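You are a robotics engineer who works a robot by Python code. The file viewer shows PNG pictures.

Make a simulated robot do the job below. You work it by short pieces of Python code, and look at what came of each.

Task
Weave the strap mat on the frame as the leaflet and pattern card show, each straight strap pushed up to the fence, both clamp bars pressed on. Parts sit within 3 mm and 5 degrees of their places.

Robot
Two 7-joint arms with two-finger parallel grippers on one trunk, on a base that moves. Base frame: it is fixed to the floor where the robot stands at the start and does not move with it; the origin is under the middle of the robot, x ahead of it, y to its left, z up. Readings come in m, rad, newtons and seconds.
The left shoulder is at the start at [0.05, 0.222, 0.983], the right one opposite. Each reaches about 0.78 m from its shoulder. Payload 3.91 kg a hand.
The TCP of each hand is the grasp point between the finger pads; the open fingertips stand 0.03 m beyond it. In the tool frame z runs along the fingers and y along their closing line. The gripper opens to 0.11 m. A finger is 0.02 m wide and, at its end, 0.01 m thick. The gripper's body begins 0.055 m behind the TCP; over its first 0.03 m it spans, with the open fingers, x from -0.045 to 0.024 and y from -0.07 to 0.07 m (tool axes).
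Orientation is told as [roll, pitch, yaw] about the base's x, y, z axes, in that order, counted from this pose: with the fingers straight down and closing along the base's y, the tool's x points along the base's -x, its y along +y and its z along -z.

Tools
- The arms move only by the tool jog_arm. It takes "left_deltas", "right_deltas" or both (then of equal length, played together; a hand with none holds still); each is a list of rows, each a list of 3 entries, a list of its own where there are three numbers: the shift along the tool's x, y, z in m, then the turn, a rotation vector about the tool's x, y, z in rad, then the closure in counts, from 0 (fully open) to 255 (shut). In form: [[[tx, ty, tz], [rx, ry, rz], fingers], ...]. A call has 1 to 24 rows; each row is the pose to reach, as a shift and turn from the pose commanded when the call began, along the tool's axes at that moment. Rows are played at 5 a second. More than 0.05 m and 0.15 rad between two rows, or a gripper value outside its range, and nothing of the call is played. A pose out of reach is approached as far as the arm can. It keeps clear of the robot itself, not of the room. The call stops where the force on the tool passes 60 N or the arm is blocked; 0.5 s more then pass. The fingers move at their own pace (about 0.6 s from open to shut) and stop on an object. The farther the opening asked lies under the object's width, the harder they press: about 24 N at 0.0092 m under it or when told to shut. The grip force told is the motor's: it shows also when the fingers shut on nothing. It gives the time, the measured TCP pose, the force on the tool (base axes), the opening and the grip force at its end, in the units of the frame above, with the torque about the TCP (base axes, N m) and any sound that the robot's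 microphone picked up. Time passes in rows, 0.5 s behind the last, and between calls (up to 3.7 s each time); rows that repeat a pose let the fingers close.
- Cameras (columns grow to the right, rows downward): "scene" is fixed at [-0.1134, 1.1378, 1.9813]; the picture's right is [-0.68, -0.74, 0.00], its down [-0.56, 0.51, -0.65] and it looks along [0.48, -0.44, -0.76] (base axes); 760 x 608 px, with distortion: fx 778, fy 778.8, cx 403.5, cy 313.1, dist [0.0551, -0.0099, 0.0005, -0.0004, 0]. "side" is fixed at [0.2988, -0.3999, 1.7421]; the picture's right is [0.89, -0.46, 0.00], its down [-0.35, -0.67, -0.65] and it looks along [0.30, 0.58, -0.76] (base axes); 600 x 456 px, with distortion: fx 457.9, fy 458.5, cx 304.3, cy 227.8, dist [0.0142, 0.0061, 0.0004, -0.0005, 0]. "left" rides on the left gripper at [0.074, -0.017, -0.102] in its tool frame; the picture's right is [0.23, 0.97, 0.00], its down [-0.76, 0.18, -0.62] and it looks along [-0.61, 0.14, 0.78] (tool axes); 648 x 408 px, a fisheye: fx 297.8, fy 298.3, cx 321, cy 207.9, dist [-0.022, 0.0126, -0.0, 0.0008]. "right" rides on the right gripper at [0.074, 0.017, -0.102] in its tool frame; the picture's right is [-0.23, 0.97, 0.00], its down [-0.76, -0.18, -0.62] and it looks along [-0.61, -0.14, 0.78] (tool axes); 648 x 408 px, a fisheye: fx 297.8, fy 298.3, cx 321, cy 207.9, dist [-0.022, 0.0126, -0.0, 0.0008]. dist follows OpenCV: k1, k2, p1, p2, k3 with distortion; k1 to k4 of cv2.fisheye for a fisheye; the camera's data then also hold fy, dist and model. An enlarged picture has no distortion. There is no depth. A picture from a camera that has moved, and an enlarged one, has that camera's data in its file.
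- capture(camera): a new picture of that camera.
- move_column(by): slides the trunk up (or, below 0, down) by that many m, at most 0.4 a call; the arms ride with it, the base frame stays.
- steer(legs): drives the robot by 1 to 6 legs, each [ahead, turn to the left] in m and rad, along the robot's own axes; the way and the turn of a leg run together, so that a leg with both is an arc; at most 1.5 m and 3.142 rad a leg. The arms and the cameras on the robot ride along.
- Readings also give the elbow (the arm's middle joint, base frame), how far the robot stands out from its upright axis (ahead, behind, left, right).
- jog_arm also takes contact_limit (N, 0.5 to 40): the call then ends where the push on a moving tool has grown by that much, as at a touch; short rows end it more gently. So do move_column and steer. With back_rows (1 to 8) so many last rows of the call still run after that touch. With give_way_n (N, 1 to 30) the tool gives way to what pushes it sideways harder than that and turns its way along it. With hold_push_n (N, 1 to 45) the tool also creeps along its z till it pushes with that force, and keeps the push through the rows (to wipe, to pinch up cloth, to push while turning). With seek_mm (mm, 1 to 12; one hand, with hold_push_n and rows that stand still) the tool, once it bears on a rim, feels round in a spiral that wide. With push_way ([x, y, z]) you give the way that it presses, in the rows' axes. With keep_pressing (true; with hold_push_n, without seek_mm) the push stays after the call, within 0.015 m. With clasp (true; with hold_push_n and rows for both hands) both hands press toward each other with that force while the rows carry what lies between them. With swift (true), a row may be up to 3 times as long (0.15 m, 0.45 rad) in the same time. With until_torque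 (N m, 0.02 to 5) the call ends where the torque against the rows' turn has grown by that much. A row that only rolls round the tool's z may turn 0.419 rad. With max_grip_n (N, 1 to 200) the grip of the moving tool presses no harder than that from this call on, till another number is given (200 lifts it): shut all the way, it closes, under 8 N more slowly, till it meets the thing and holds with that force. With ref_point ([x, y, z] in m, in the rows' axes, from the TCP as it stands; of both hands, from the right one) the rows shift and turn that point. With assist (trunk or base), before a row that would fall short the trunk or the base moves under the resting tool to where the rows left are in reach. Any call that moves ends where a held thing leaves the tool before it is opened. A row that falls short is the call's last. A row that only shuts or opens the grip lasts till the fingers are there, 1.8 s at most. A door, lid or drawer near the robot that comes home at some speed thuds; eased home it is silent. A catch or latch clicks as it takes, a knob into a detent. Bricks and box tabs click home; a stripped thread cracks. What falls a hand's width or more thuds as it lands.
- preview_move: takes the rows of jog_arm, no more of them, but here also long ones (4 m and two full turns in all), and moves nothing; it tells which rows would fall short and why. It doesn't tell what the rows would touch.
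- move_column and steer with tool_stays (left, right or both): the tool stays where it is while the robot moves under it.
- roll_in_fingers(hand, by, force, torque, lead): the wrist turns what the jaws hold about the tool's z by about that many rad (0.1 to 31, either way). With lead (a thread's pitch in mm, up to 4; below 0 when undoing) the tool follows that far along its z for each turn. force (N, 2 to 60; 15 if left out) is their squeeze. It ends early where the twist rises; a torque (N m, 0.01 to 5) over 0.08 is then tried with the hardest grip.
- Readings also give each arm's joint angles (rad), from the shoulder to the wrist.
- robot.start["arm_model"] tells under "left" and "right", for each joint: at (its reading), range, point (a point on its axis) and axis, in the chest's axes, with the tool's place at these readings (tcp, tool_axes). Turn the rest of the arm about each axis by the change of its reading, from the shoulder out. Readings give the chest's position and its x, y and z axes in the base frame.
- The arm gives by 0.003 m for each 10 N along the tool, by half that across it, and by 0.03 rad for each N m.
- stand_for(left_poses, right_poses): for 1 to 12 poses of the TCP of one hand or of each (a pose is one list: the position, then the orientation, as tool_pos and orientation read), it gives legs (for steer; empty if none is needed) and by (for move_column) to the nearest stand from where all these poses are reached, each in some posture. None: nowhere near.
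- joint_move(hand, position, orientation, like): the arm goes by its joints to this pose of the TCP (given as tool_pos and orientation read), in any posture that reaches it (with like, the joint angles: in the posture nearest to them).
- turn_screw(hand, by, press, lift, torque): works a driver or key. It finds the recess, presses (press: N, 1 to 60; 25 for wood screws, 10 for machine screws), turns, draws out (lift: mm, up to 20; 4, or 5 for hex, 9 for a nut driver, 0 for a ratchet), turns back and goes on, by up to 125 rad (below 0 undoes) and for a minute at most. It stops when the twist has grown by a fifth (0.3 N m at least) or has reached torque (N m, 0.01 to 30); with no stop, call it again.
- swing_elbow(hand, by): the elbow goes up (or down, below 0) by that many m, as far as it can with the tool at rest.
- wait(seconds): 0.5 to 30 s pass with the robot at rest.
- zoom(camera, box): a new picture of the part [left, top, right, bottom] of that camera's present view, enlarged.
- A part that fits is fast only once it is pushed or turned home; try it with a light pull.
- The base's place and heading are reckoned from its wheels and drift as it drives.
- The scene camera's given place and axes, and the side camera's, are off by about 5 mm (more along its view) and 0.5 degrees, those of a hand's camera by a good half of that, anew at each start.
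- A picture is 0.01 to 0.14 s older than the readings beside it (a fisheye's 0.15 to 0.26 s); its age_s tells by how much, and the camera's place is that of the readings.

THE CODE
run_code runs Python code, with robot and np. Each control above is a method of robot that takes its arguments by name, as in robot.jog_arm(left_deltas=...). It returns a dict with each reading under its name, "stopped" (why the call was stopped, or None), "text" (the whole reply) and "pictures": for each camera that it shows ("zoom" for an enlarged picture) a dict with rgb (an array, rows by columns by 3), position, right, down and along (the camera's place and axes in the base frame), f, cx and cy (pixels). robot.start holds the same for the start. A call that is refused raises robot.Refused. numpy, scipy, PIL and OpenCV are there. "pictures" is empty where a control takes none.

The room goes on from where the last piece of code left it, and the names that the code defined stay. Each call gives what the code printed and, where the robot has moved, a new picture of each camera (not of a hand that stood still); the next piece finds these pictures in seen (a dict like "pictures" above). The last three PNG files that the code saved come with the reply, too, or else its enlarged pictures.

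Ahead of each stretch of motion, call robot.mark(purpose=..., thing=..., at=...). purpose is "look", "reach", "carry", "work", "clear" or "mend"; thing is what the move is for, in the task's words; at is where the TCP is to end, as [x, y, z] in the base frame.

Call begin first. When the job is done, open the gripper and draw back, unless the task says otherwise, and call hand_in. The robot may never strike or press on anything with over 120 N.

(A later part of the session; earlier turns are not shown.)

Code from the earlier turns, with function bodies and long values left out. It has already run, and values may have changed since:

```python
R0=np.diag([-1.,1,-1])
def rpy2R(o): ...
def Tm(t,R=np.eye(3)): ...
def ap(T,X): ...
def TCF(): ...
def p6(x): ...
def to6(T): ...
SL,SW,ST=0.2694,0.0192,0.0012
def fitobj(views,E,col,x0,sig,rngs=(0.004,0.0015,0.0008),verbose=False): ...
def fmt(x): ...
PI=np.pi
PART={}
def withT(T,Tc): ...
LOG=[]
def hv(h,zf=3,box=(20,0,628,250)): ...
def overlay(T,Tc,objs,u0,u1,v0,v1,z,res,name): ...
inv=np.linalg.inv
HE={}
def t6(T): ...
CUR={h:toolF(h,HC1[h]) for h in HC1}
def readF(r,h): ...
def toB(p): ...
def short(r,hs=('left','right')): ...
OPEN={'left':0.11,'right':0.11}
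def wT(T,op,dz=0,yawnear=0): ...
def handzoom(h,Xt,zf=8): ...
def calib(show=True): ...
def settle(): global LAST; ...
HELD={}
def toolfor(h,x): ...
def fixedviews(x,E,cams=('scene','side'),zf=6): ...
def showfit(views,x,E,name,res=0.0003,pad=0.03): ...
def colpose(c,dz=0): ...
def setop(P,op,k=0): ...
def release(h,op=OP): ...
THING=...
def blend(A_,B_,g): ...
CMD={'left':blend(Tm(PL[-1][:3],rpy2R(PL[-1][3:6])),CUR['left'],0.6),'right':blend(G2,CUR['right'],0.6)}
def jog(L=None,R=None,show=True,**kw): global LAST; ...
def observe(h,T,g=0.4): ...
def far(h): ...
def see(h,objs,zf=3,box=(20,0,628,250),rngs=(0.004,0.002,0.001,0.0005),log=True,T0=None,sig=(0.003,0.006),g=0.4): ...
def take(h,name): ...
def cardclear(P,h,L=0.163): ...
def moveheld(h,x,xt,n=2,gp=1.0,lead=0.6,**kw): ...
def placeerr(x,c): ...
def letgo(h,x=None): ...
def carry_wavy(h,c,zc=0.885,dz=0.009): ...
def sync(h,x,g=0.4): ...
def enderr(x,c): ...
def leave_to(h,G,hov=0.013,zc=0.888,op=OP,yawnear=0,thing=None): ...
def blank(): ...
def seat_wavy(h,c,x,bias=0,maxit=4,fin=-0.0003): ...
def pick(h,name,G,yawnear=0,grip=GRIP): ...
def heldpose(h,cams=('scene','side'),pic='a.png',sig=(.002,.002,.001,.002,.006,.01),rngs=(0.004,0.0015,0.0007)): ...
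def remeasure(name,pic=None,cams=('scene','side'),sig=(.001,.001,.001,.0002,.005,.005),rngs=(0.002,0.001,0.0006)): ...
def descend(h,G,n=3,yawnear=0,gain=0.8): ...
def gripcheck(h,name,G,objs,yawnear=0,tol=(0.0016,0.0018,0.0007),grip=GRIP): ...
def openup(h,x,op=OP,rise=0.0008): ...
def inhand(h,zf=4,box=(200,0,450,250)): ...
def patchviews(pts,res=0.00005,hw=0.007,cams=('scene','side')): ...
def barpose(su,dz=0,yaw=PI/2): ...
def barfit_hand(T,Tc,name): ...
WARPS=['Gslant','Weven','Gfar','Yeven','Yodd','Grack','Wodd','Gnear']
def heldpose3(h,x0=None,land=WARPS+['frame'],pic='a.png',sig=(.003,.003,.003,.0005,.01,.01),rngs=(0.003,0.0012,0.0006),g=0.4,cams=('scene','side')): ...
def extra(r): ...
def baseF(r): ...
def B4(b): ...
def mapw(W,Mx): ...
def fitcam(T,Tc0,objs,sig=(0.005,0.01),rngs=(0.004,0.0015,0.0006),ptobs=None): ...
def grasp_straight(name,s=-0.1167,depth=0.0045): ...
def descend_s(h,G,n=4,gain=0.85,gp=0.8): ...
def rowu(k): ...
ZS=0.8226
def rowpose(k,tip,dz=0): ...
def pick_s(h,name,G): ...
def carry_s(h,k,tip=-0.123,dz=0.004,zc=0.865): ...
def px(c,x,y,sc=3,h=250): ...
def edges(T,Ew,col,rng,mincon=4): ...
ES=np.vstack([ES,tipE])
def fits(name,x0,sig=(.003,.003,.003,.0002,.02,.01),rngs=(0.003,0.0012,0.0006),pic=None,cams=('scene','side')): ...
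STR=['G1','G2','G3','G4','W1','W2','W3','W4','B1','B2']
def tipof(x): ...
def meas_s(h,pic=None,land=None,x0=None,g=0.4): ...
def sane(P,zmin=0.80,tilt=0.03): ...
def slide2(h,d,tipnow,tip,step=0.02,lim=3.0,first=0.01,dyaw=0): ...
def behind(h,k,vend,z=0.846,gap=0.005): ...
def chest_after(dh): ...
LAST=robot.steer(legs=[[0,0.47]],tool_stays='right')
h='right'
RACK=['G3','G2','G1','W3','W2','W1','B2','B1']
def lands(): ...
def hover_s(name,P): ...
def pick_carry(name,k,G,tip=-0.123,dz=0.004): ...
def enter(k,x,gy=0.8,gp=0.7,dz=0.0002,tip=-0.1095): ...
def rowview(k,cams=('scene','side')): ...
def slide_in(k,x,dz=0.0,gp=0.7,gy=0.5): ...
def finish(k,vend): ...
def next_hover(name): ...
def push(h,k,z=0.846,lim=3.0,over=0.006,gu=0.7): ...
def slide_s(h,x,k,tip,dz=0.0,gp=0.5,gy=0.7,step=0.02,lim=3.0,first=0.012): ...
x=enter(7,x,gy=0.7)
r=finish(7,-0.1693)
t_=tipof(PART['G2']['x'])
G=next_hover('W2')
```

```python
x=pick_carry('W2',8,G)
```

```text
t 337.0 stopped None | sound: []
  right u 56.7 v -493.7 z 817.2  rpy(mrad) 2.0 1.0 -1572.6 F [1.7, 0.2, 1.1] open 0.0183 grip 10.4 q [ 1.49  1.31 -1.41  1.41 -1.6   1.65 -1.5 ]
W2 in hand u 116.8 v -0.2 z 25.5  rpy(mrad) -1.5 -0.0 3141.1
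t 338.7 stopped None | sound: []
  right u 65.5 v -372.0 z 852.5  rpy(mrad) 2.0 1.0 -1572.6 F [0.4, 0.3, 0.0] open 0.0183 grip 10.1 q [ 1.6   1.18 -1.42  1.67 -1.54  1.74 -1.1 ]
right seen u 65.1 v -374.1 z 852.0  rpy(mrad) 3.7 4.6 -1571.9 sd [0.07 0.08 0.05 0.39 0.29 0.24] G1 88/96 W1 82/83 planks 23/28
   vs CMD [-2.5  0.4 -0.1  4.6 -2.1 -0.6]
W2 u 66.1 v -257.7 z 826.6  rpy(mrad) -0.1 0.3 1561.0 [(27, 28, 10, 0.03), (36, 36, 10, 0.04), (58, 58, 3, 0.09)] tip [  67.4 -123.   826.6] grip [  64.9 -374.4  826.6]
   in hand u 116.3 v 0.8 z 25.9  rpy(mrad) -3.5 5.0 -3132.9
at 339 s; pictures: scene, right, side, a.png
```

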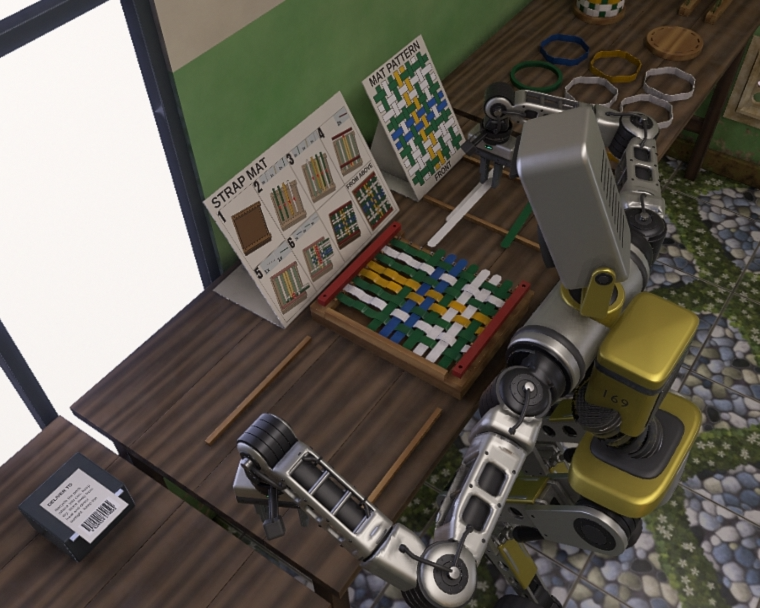

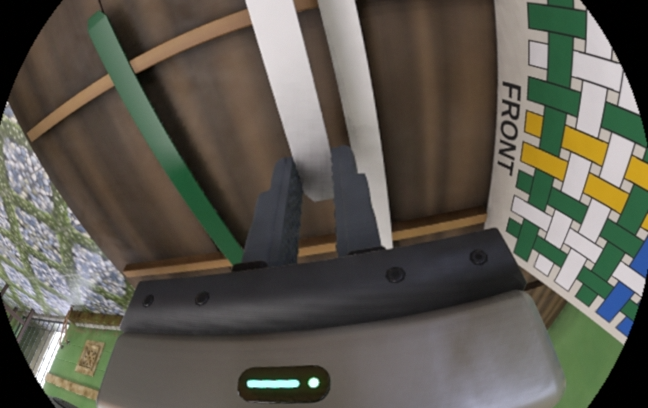

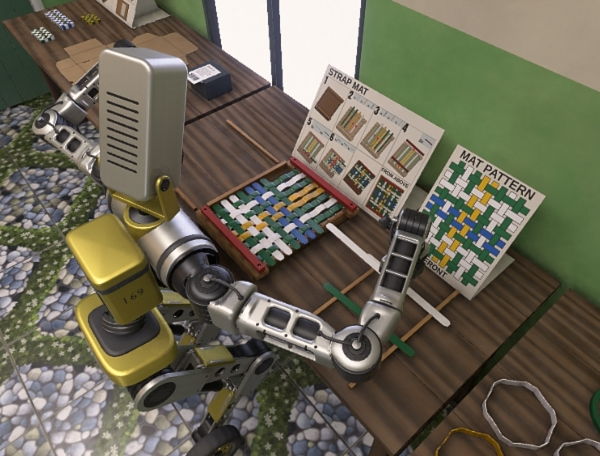

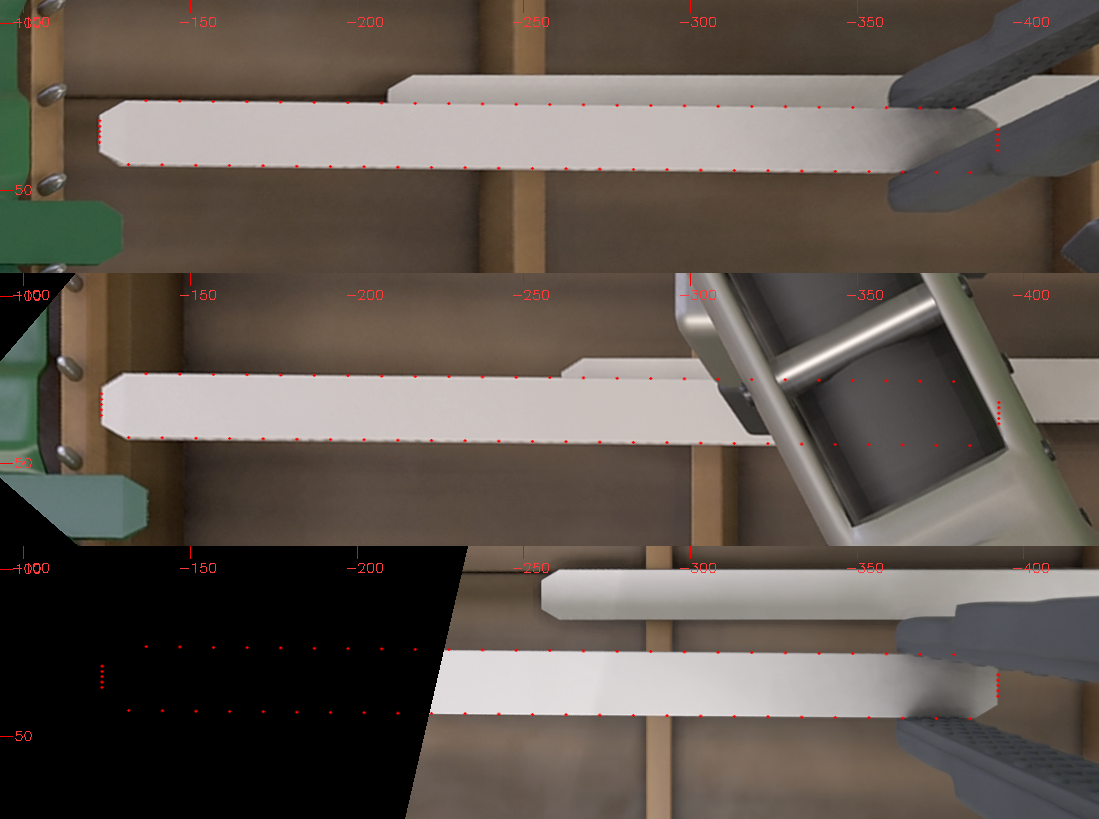

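```python
x=enter(8,x,gy=0.9)
assert abs(x[4])<0.008 and abs(x[5]-PI/2)<0.008 and abs(tipof(x)[2]-ZS)<0.001
xp=slide_in(8,x,dz=0.0003,gy=0.2)
```

```text
t 340.0 stopped None | sound: []
  right u 68.8 v -357.9 z 846.7  rpy(mrad) 1.0 -1.0 -1565.6 F [-0.3, -0.9, -0.5] open 0.0183 grip 10.6 q [ 1.58  1.16 -1.42  1.68 -1.55  1.73 -1.07]
right seen u 68.8 v -359.9 z 847.2  rpy(mrad) 2.6 3.9 -1563.9 sd [0.06 0.06 0.04 0.34 0.28 0.2 ] G1 83/93 W1 74/74 planks 33/36
   vs CMD [-0.2  1.  -1.   1.8 -0.3 -1.1]
W2 u 68.8 v -243.3 z 822.1  rpy(mrad) -0.1 0.0 1569.8 [(33, 34, 10, 0.04), (39, 39, 10, 0.1), (59, 59, 3, 0.08)] tip [  69.  -108.6  822.1] grip [  68.7 -360.   822.1]
   in hand u 116.4 v 0.8 z 25.5  rpy(mrad) -2.5 3.9 -3133.7
t 349.4 stopped None | sound: []
  right u 67.8 v -147.2 z 847.5  rpy(mrad) 1.0 1.0 -1565.6 F [0.6, -0.7, 0.0] open 0.0182 grip 10.4 q [ 1.61  0.69 -1.44  1.79 -1.51  1.72 -0.49]
right seen u 67.5 v -150.4 z 847.3  rpy(mrad) 1.2 -1.0 -1565.6 sd [0.05 0.05 0.03 0.33 0.19 0.23] Gslant 0/0 Weven 0/0 Gfar 0/0 Yeven 0/0 Yodd 9/33 Grack 9/36 Wodd 27/50 Gnear 31/50 barR 7/28 barL 41/52 planks 35/55 G2 29/30 G3 33/48 G4 13/37 W3 34/46 W4 9/40 B1 19/38 B2 26/40
   vs CMD [-0.1 -1.1 -1.2 -3.8  1.2 -2.6]
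pred u 67.7 v -34.0 z 821.7  rpy(mrad) 1.3 4.9 1568.1 end [  67.3 -168.7  822.3]
t 350.0 stopped None | sound: []
  right u 67.9 v -147.3 z 847.5  rpy(mrad) 1.0 2.0 -1564.6 F [0.1, 0.4, -0.2] open 0.0182 grip 10.2 q [ 1.61  0.69 -1.44  1.79 -1.51  1.72 -0.49]
at 350 s; pictures: scene, right, side, b.png, a.png
```

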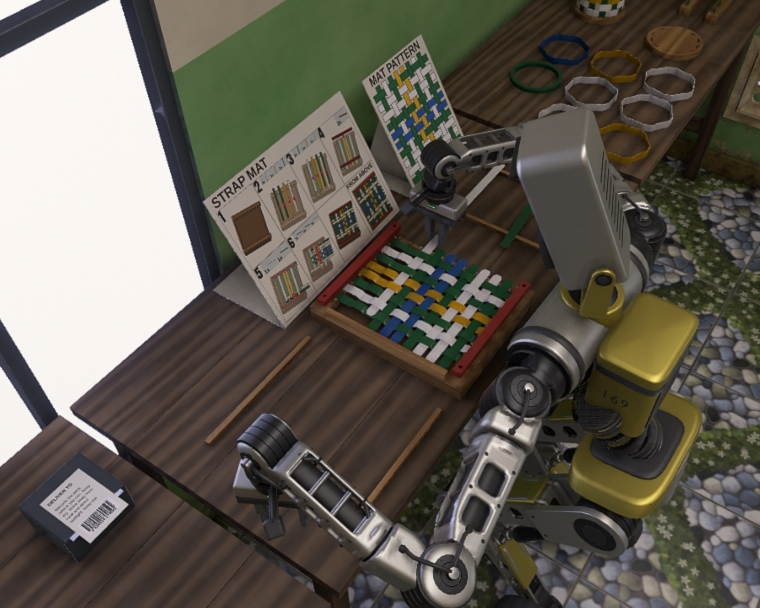

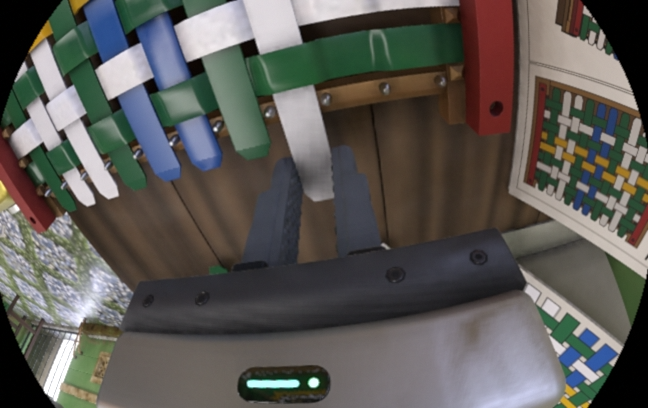

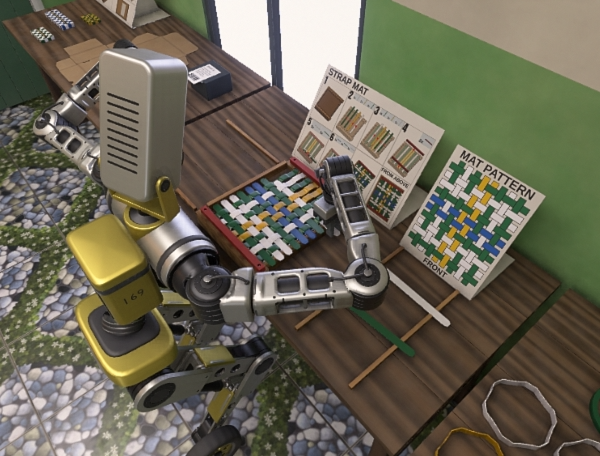

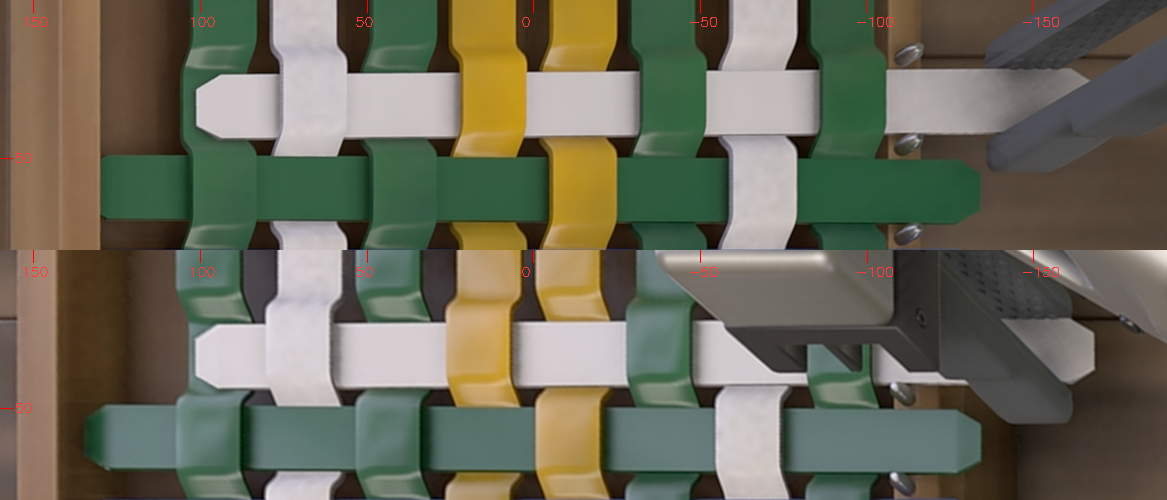

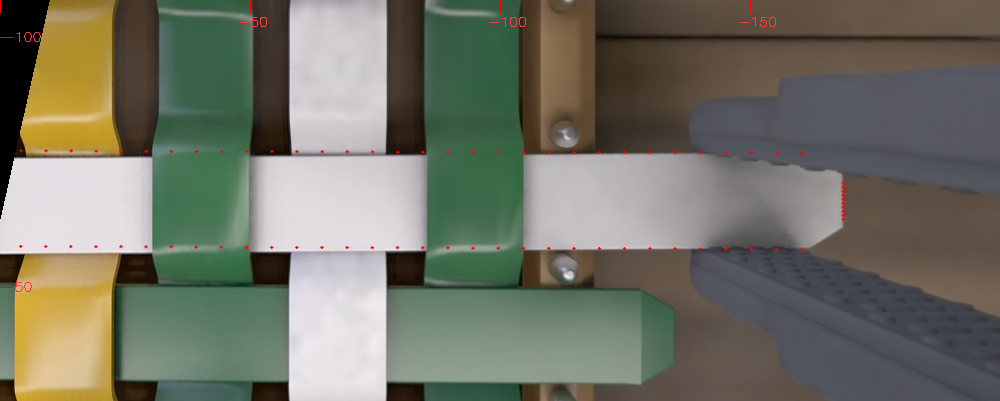

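```python
r=finish(8,-0.1685); t_=tipof(PART['W2']['x']); assert r['stopped'] and t_[1]>0.1345 and abs(t_[0]-rowu(8))<0.0024
G=next_hover('W1')
```

```text
!! stopped in row 11 (right hand): the force on the tool changed by as much as was asked; the commanded pose now lies on the row's line, as far along as the tool got ["right joints allow a turn about the tool's z of: [3.491, -2.443]", 'stops so far: 1', "stopped in row 11 (right hand): the force on the tool changed by as much as was asked; the commanded pose now lies on the row's line, as far along as the tool got"]
t 354.9 stopped stopped in row 11 (right hand): the force on the tool changed by as much as was asked; the commanded pose now lies on the row's line, as far along as the tool got | sound: []
  right u 67.4 v -142.5 z 844.6  rpy(mrad) 1.0 0.0 -1564.6 F [0.6, -0.7, 0.2] open 0.0 grip 17.8 q [ 1.6   0.67 -1.43  1.79 -1.52  1.72 -0.48]
W2 u 67.1 v 0.5 z 821.8  rpy(mrad) -0.0 -0.1 1577.9 [(32, 33, 0, 0.02), (32, 32, 10, 0.04)] tip [ 66.2 135.2 821.8]
t 357.4 stopped None | sound: []
  right u 96.1 v -495.2 z 832.1  rpy(mrad) 3.0 0.0 -1571.6 F [0.2, 0.7, 0.5] open 0.0249 grip 0.1 q [ 1.57  1.16 -1.43  1.2  -1.62  1.7  -1.56]
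right seen u 96.7 v -497.3 z 829.0  rpy(mrad) -5.7 -1.3 -1574.4 sd [0.06 0.1  0.06 0.43 0.29 0.33] G1 60/79 W1 66/76 planks 25/46
   vs CMD [ 2.3 -2.   0.2 -1.3  5.7 -2.7]
   want u 94.4 v -495.3 z 815.8  rpy(mrad) 0.0 0.0 -1571.7
at 358 s; pictures: scene, right, side, b.png, a.png
```

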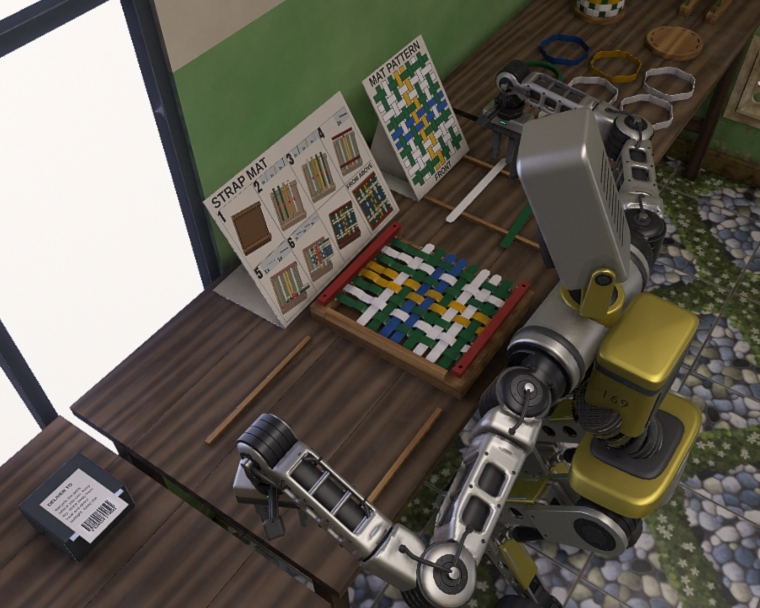

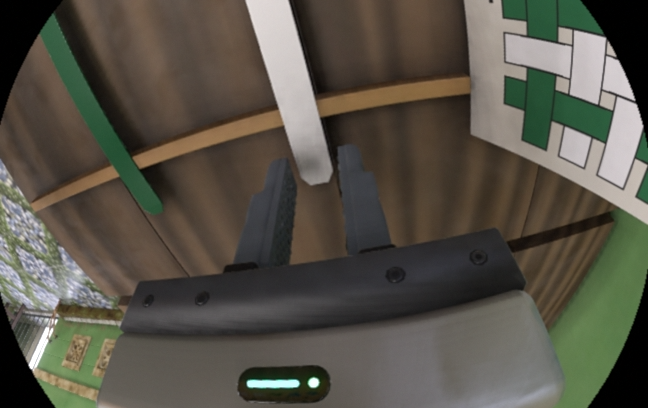

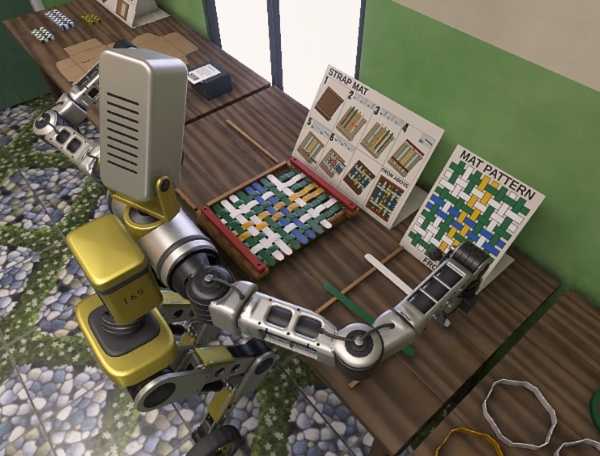

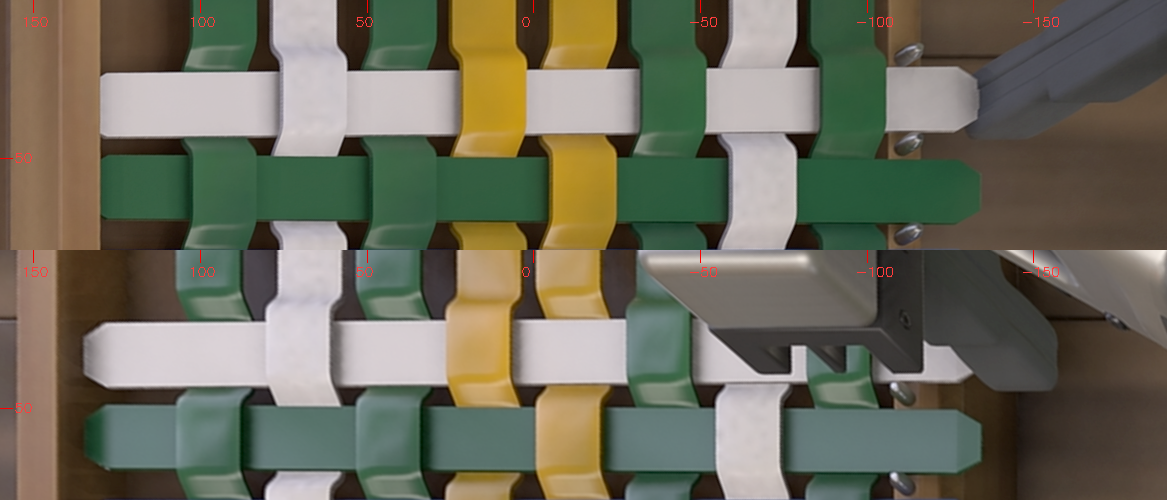

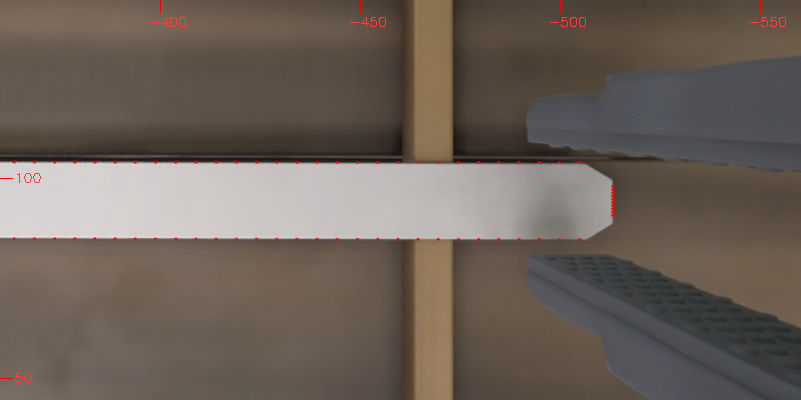

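```python
CUR[h]=Tm([0.0965,-0.4968,0.830],rpy2R([0,-0.001,-1.573])); LOG.pop()
x=pick_carry('W1',9,G)
```

```text
t 359.4 stopped None | sound: []
  right u 94.9 v -492.8 z 815.1  rpy(mrad) -1.0 6.0 -1571.6 F [-0.3, -0.2, 0.2] open 0.0182 grip 9.8 q [ 1.53  1.17 -1.43  1.22 -1.62  1.66 -1.55]
W1 in hand u 116.9 v -0.4 z 25.5  rpy(mrad) 0.0 -0.2 3141.1
t 361.1 stopped None | sound: []
  right u 92.9 v -374.0 z 852.2  rpy(mrad) 1.0 3.0 -1572.6 F [-0.9, -0.2, -0.2] open 0.0183 grip 9.9 q [ 1.57  1.09 -1.38  1.53 -1.58  1.76 -1.15]
right seen u 99.9 v -376.0 z 854.1  rpy(mrad) -22.0 3.4 -1568.8 sd [0.1  0.1  0.04 0.37 0.28 0.36] G1 38/106 planks 76/85
   vs CMD [ 5.1 -1.3  2.   3.5 22.   2.5]
W1 u 93.6 v -259.8 z 828.6  rpy(mrad) 0.0 9.5 1558.7 [(56, 56, 10, 0.05), (46, 46, 10, 0.09), (4, 4, 4, 0.04)] tip [  95.3 -125.1  827.4] grip [  92.2 -376.5  829.8]
   in hand u 116.1 v -5.4 z 26.0  rpy(mrad) 22.0 12.5 -3127.2
at 362 s; pictures: scene, right, side, a.png
```

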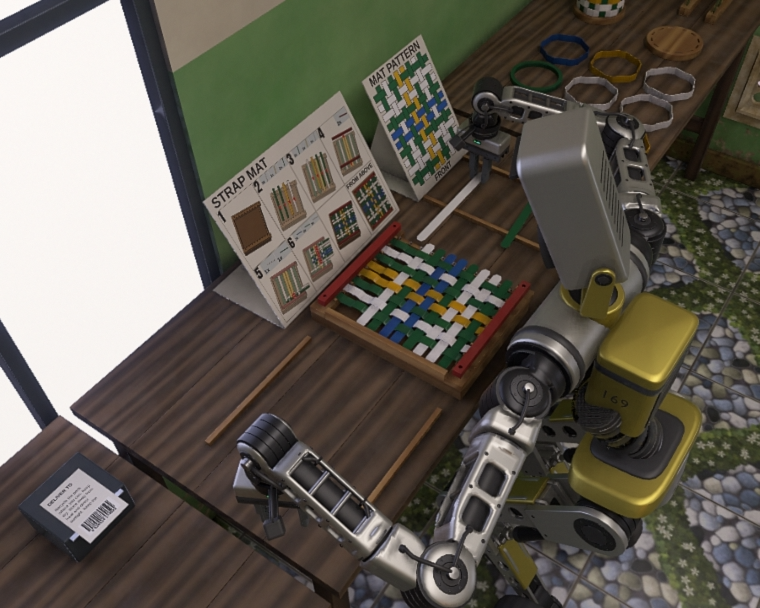

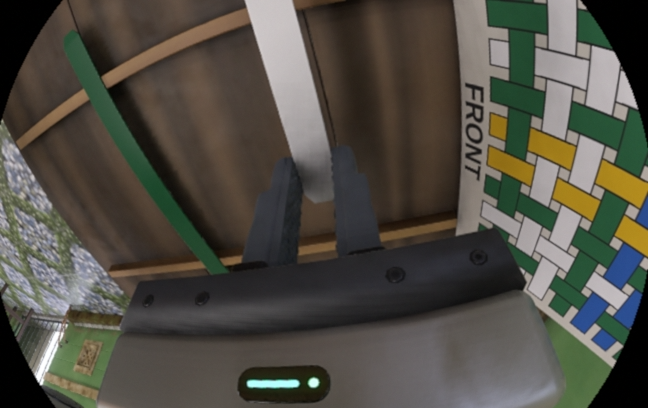

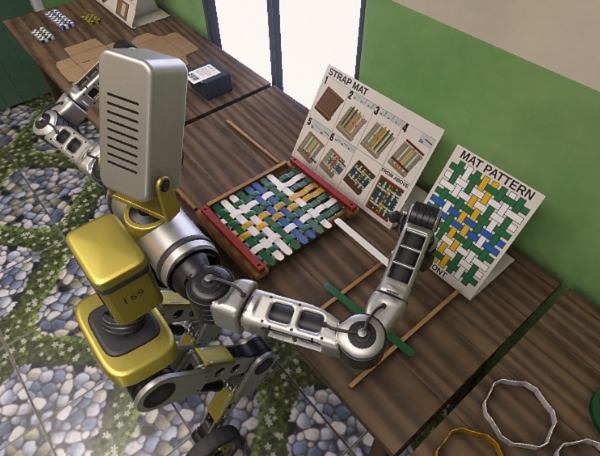

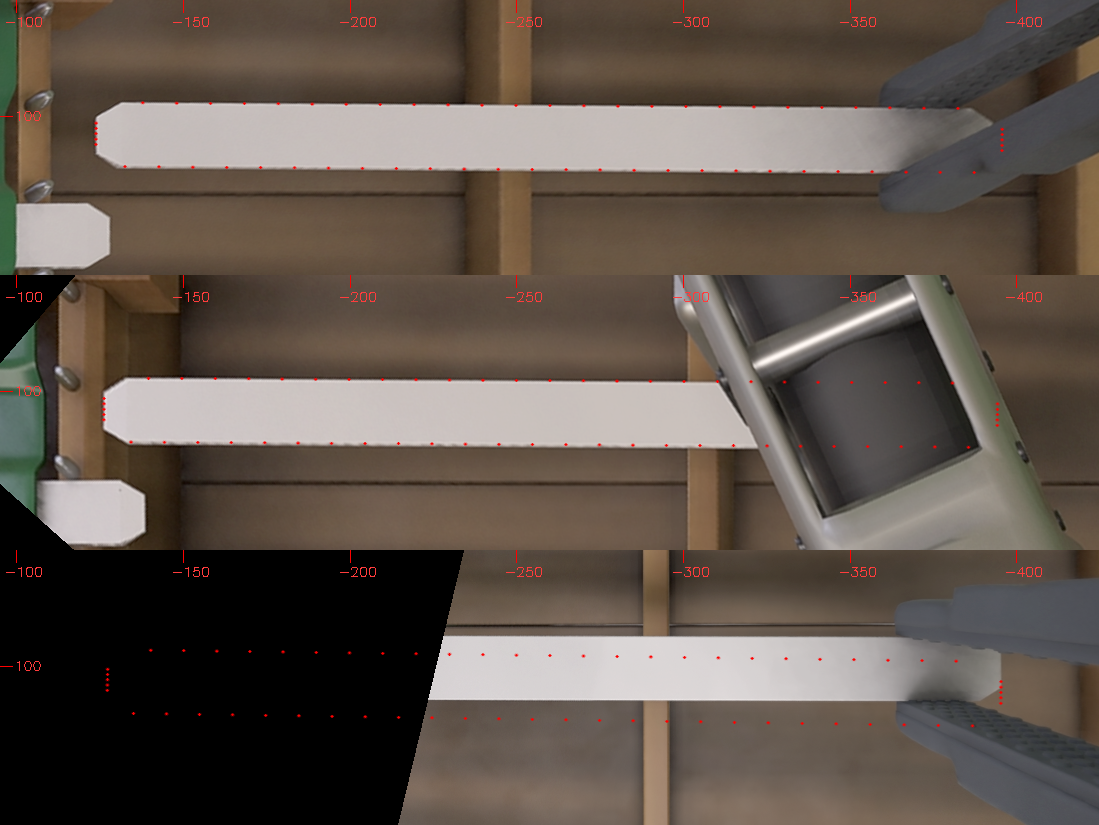

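```python
LOG.pop()
ch=[]
for sx in (1,-1):
    for sy in (1,-1):
        a=np.array([sx*0.1277,sy*0.0096,0]); b=np.array([sx*0.1347,sy*0.0054,-0.0003]); t=(b-a)/np.linalg.norm(b-a); n=np.array([sx*0.0042,sy*0.007,0]); n/=np.linalg.norm(n)
        for f in np.linspace(0.25,0.75,5): ch.append(np.r_[a+(b-a)*f,t,n,0.0002])
EC=np.vstack([ES,ch])
V_=fixedviews(PART['G1']['x'],EC); xx,st=fitobj(V_,EC,'G',PART['G1']['x'],(.003,.003,.003,.0002,.02,.02),rngs=(0.002,0.001,0.0006)); print('check on G1',fmt(xx),st)
def meas2(h,x0,pic='a.png',g=0.4):
    name=HELD[h][0]; col=PART[name]['col']; x0=np.array(x0); x0[3]=0
    V_=fixedviews(x0,EC); x,st=fitobj(V_,EC,col,x0,(.003,.003,.003,.0001,.012,.012),rngs=(0.004,0.0012,0.0006))
    Tr=readF(LAST,h); T=hv(h); TT=withT(T,TCF()@Tr@HE[h])
    xi0=to6(Tr@p6([0.1164,0.0005,0.0252,0,0.004,PI+0.004])@inv(Tm([0,0,0],R0))); xi0[3]=0
    xi,st2=fitobj([TT],EC,col,xi0,(.002,.002,.002,.0002,.012,.012),rngs=(0.003,0.0012,0.0006)); Toh=inv(Tr)@p6(xi)
    print(name,'fixed',fmt(x),st,'tip',np.round(tipof(x)*1e3,1),'\n   via reading',fmt(xi),st2,'in hand',fmt(to6(Toh@Tm([0,0,0],R0))))
    HELD[h]=(name,Toh); x[3]=xi[3]; observe(h,p6(x)@inv(Toh),g)
    if pic: showfit(V_,x,EC,pic)
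    return x
CMD[h]=blend(readF(LAST,h),Tm([0.0945,-0.3745,0.852],rpy2R([0,0,-PI/2])),0.5)
x=meas2(h,[0.0935,-0.2597,0.8275,0,0.001,1.565])
```

```text
check on G1 u -36.0 v -375.6 z 790.6  rpy(mrad) 0.0 0.8 1665.1 [(73, 73, 15, 0.05), (71, 71, 35, 0.06)]
W1 fixed u 94.9 v -259.8 z 826.5  rpy(mrad) -0.0 -7.0 1568.3 [(62, 62, 15, 0.02), (55, 55, 20, 0.02)] tip [  95.2 -125.1  827.4] 
   via reading u 93.4 v -259.8 z 826.2  rpy(mrad) -0.0 -0.2 1564.8 [(58, 58, 3, 0.01)] in hand u 114.4 v 0.3 z 26.5  rpy(mrad) -1.0 3.8 -3137.5
   vs CMD [ 1.1 -0.1 -0.4  8.8 -0.5  2.6]
at 362 s; pictures: a.png
```

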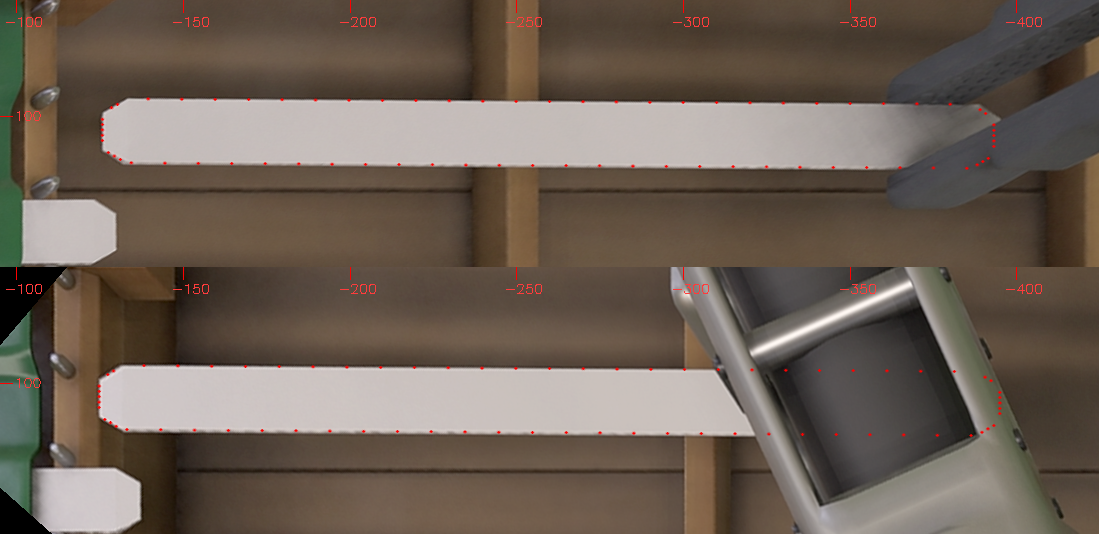

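```python
def meas2(h,x0=None,pic='a.png',g=0.4):
    name=HELD[h][0]; col=PART[name]['col']
    Tr=readF(LAST,h); T=hv(h); TT=withT(T,TCF()@Tr@HE[h])
    xi0=to6(Tr@HELD[h][1]); xi0[3]=0
    xi,st2=fitobj([TT],EC,col,xi0,(.002,.002,.002,.0002,.012,.012),rngs=(0.003,0.0012,0.0006)); Toh=inv(Tr)@p6(xi)
    x0=xi.copy(); x0[3]=0; x0[4]-=0.0015
    V_=fixedviews(x0,ES); x,st=fitobj(V_,ES,col,x0,(.003,.003,.003,.0001,.0003,.012),rngs=(0.004,0.0012,0.0006))
    print(name,'fixed',fmt(x),st,'tip',np.round(tipof(x)*1e3,1),'\n   via reading',fmt(xi),st2,'in hand',fmt(to6(Toh@Tm([0,0,0],R0))))
    HELD[h]=(name,Toh); x[3]=xi[3]; observe(h,p6(x)@inv(Toh),g)
    if pic: showfit(V_,x,EC,pic)
    return x
CMD[h]=blend(readF(LAST,h),Tm([0.0945,-0.3745,0.852],rpy2R([0,0,-PI/2])),0.5)
x=meas2(h)
def enter(k,x,gy=0.8,gp=0.7,dz=0.0002,tip=-0.1095):
    h='right'; xt=rowpose(k,tip,dz); xt[5]=x[5]+gy*(xt[5]-x[5]); assert abs(x[0]-xt[0])<0.006 and abs(x[2]-xt[2])<0.01 and abs(x[4])<0.012
    moveheld(h,x,xt,n=3,gp=gp,lead=0.75); settle()
    return meas2(h)
assert abs(x[4])<0.004
x=enter(9,x,gy=0.8,gp=0.3)
```

```text
W1 fixed u 94.5 v -259.8 z 827.1  rpy(mrad) 0.0 -2.1 1565.3 [(57, 57, 10, 0.03), (45, 45, 10, 0.03)] tip [  95.3 -125.1  827.4] 
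   via reading u 93.4 v -259.9 z 826.2  rpy(mrad) -0.0 -0.5 1564.8 [(57, 57, 2, 0.01)] in hand u 114.4 v 0.3 z 26.5  rpy(mrad) -1.0 3.5 -3137.4
   vs CMD [ 0.4  0.1  0.8  3.5 -0.5 -0.4]
t 362.4 stopped None | sound: []
  right u 95.8 v -356.2 z 849.3  rpy(mrad) -1.0 2.0 -1565.6 F [0.1, 0.1, -0.7] open 0.0183 grip 10.2 q [ 1.56  1.07 -1.37  1.56 -1.57  1.76 -1.11]
W1 fixed u 94.8 v -242.9 z 824.6  rpy(mrad) 0.0 -0.4 1574.3 [(57, 57, 10, 0.01), (45, 45, 10, 0.01)] tip [  94.4 -108.2  824.6] 
   via reading u 95.4 v -242.1 z 823.1  rpy(mrad) -0.0 1.1 1572.0 [(58, 58, 3, 0.01)] in hand u 114.3 v 0.3 z 26.5  rpy(mrad) 1.0 3.1 -3137.6
   vs CMD [1.2 1.4 2.4 0.7 1.7 4.2]
at 363 s; pictures: scene, right, side, a.png
```

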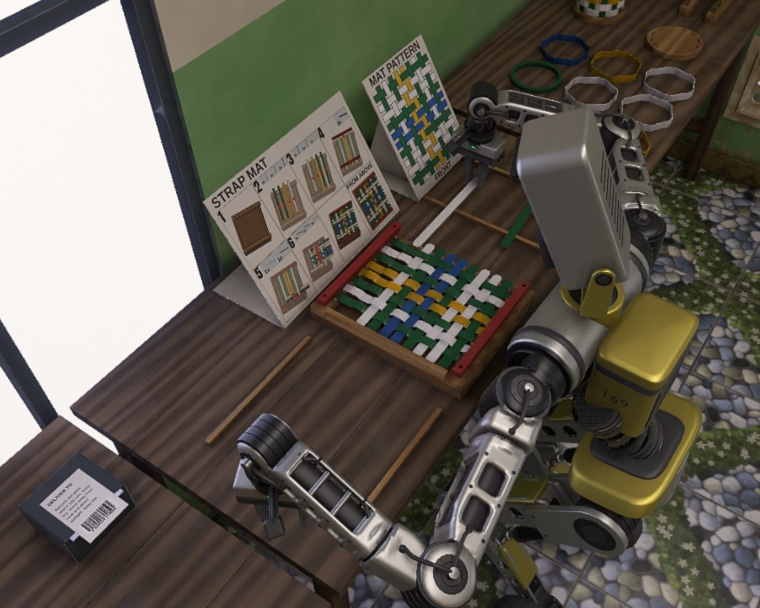

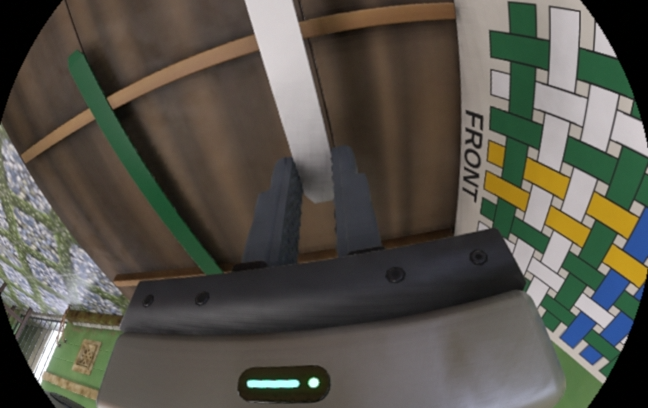

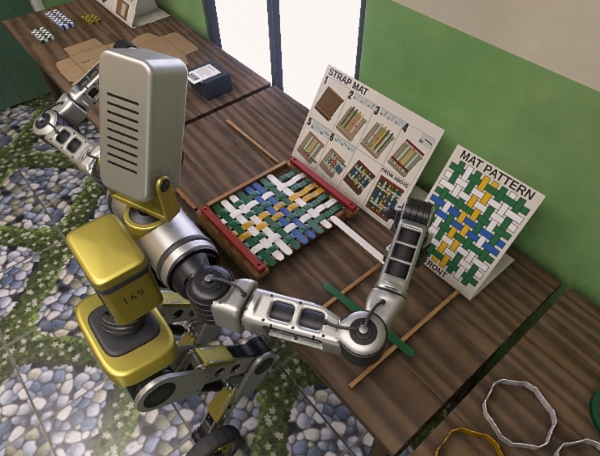

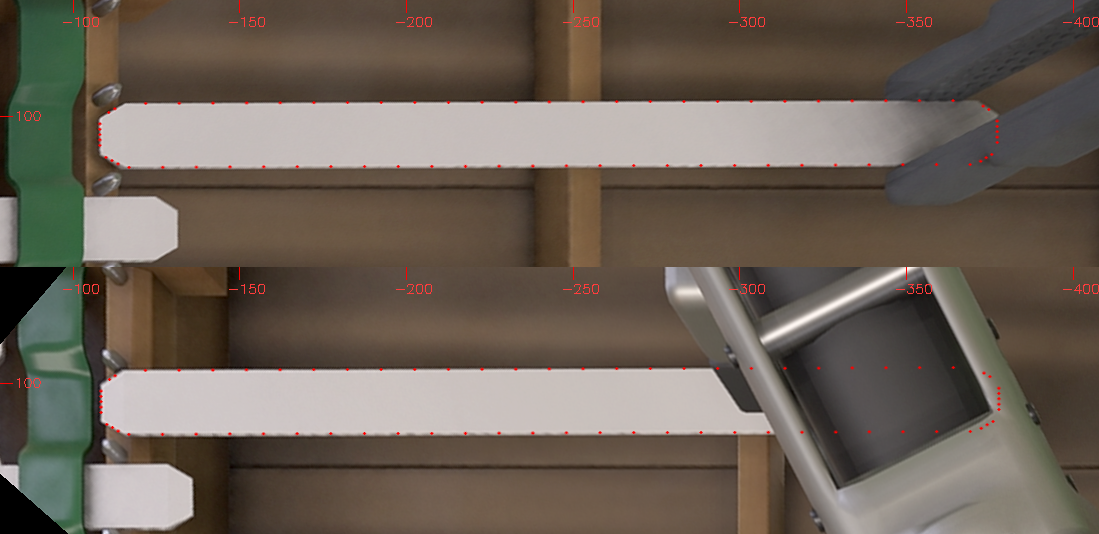

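```python
r=slide_s(h,x,9,-0.088,dz=0.0,gp=0.0,gy=0.3); settle(); x=meas2(h)
def slide_in(k,x,dz=0.0,gp=0.7,gy=0.5):
    h='right'; assert abs(tipof(x)[0]-rowu(k))<0.0018 and abs(tipof(x)[2]-ZS)<0.0016
    tip=-0.1495+HELD[h][1][0,3]+SL/2
    r=slide_s(h,x,k,tip,dz=dz,gp=gp,gy=gy); settle(); rowview(k)
    T,Tc=see(h,WARPS+['barR','barL']+[n for n in STR if n not in RACK and n!=HELD[h][0]],g=0.6)
    xp=to6(CUR[h]@HELD[h][1]); print('pred',fmt(xp),'end',np.round(ap(p6(xp),[-SL/2,0,0])*1e3,1)); short(LAST,[h])
    overlay(T,Tc,[dict(x=xp,E=ES)],rowu(k)-0.04,rowu(k)+0.04,-0.2,0.0,0.8222,0.0002,'a.png'); return xp
assert abs(x[4])<0.006 and abs(x[5]-PI/2)<0.008 and abs(tipof(x)[2]-ZS)<0.001
xp=slide_in(9,x,dz=0.0002,gp=0.3,gy=0.5)
```

```text
t 364.2 stopped None | sound: []
  right u 92.6 v -334.7 z 848.0  rpy(mrad) -1.0 2.0 -1567.6 F [0.9, 0.4, -1.4] open 0.0183 grip 10.6 q [ 1.59  1.05 -1.42  1.6  -1.56  1.74 -1.04]
W1 fixed u 93.2 v -222.7 z 821.9  rpy(mrad) 0.0 -3.5 1573.9 [(57, 57, 10, 0.01), (45, 45, 10, 0.02)] tip [ 92.8 -88.  822.3] 
   via reading u 92.7 v -220.3 z 822.2  rpy(mrad) 0.0 -1.9 1569.3 [(56, 56, 1, 0.01)] in hand u 114.3 v 0.4 z 26.3  rpy(mrad) 1.0 2.1 -3136.9
   vs CMD [-0.5  0.8  0.3  2.4  1.   3.8]
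t 372.6 stopped None | sound: []
  right u 94.7 v -151.4 z 847.3  rpy(mrad) -0.0 4.0 -1571.6 F [-0.2, -0.2, -0.7] open 0.0182 grip 10.4 q [ 1.58  0.64 -1.41  1.66 -1.55  1.74 -0.57]
right seen u 95.1 v -154.4 z 846.7  rpy(mrad) -0.0 2.8 -1571.0 sd [0.06 0.07 0.06 0.5  0.33 0.3 ] Gslant 0/0 Weven 0/0 Gfar 0/0 Yeven 0/0 Yodd 8/28 Grack 4/27 Wodd 44/50 Gnear 26/40 barR 0/20 barL 40/41 G2 24/26 G3 26/46 G4 10/35 W2 20/36 W3 34/44 W4 5/35 B1 32/46 B2 14/38
   vs CMD [-0.2 -4.3 -1.7 -0.3 -0.4 -4.1]
pred u 95.5 v -40.0 z 820.6  rpy(mrad) -1.0 -0.7 1565.9 end [  94.8 -174.7  820.6]
t 373.2 stopped None | sound: []
  right u 94.6 v -151.5 z 847.3  rpy(mrad) 2.0 4.0 -1571.6 F [0.0, 0.0, 0.0] open 0.0182 grip 10.0 q [ 1.58  0.64 -1.41  1.67 -1.55  1.74 -0.57]
at 373 s; pictures: scene, right, side, b.png, a.png
```

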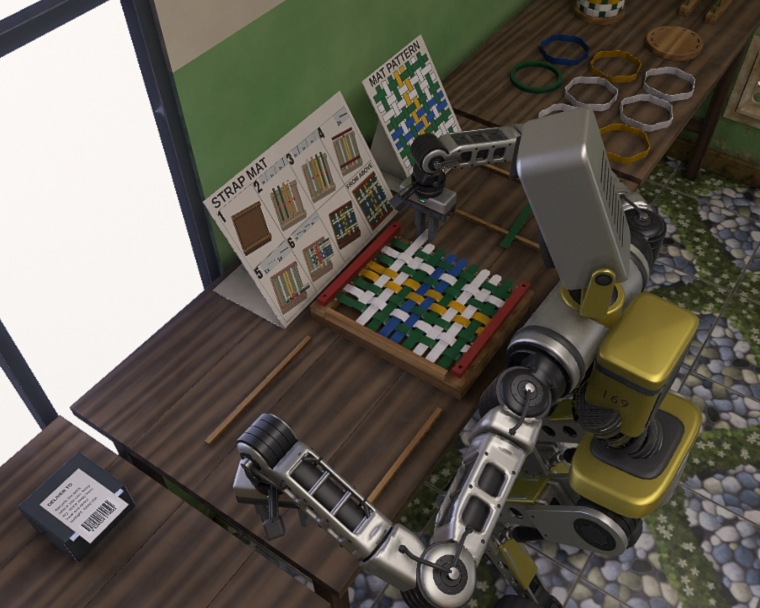

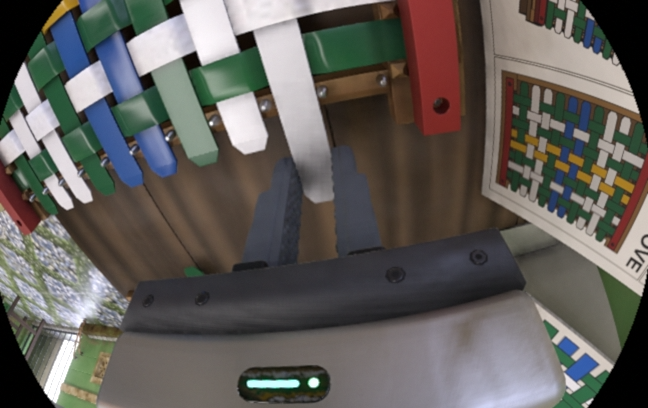

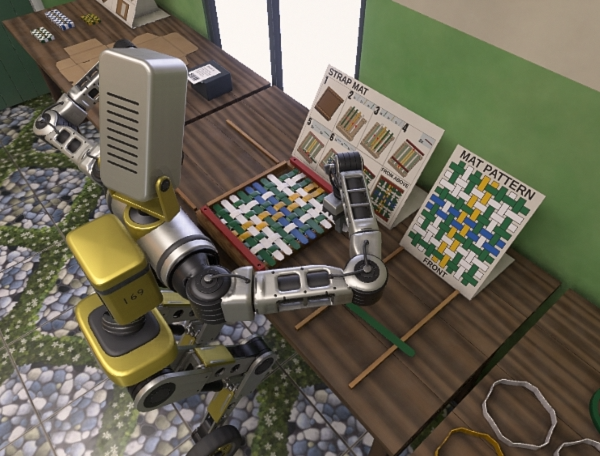

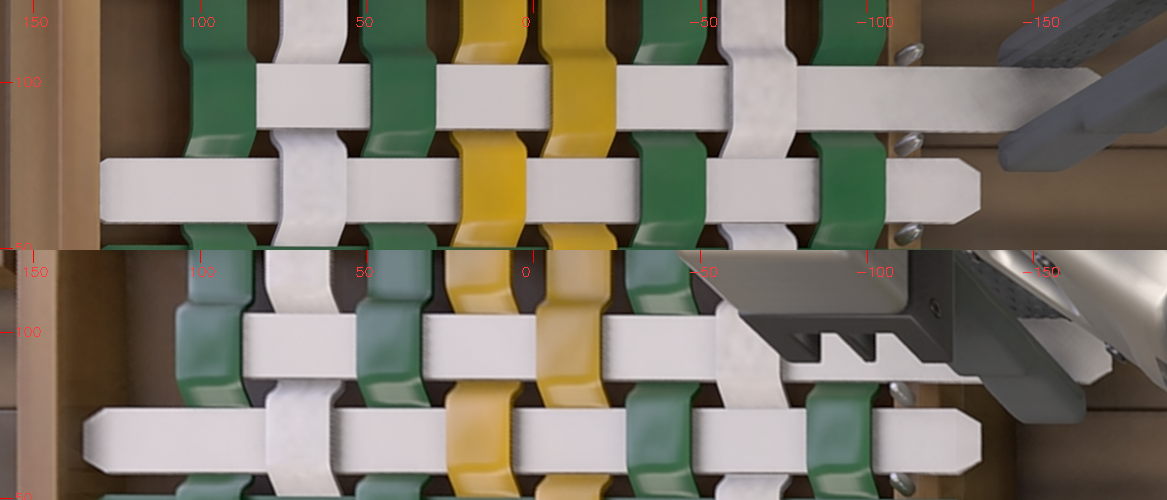

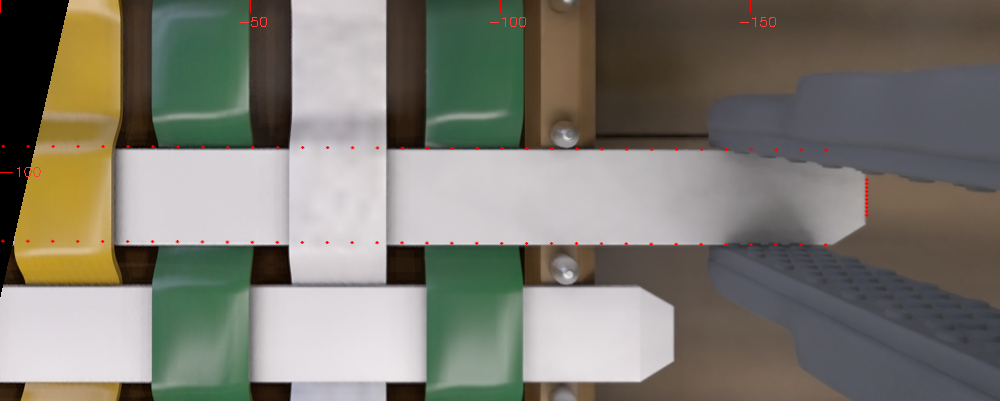

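```python
def hover_s(name,P):
    G=grasp_straight(name); robot.mark(purpose='reach',thing=THING[name],at=toB(G[:3,3]))
    r=jog(R=sane(P)); assert not r['stopped'] and 'short' not in r['text']; settle()
    T,Tc=see('right',lands(),g=0.4,sig=(0.0015,0.002)); print('   want',fmt(t6(G)))
    x=PART[name]['x']; overlay(T,Tc,[PART[n] for n in RACK+['planks']],x[0]-0.05,x[0]+0.06,-0.56,-0.36,0.7903,0.00025,'a.png'); return G
r=finish(9,-0.1737); t_=tipof(PART['W1']['x']); assert r['stopped'] and t_[1]>0.1345 and abs(t_[0]-rowu(9))<0.0024
G=next_hover('G1')
```

```text
!! stopped in row 8 (right hand): the force on the tool changed by as much as was asked; the commanded pose now lies on the row's line, as far along as the tool got ["right joints allow a turn about the tool's z of: [3.491, -2.443]", 'stops so far: 1', "stopped in row 8 (right hand): the force on the tool changed by as much as was asked; the commanded pose now lies on the row's line, as far along as the tool got"]
t 377.9 stopped stopped in row 8 (right hand): the force on the tool changed by as much as was asked; the commanded pose now lies on the row's line, as far along as the tool got | sound: []
  right u 94.9 v -142.3 z 846.5  rpy(mrad) 2.0 4.0 -1570.6 F [0.5, -2.1, 0.5] open 0.0002 grip 17.3 q [ 1.58  0.62 -1.42  1.66 -1.55  1.72 -0.56]
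W1 u 94.9 v 0.6 z 821.8  rpy(mrad) 0.0 -0.0 1574.8 [(32, 32, 0, 0.03), (30, 30, 10, 0.02)] tip [ 94.4 135.3 821.8]
t 380.5 stopped None | sound: []
  right u -28.6 v -493.8 z 830.3  rpy(mrad) -5.0 -4.0 -1474.6 F [0.6, 0.2, 0.0] open 0.0252 grip 0.1 q [ 1.44  1.58 -1.33  1.74 -1.56  1.68 -1.54]
right seen u -26.3 v -492.5 z 831.4  rpy(mrad) -12.5 -4.7 -1473.8 sd [0.14 0.07 0.12 0.39 0.65 0.63] G1 75/75 planks 78/82
   vs CMD [-1.6 -0.7  2.6 -5.9 12.   0.9]
   want u -24.6 v -491.8 z 815.8  rpy(mrad) 0.0 0.0 -1474.7
at 381 s; pictures: scene, right, side, b.png, a.png
```

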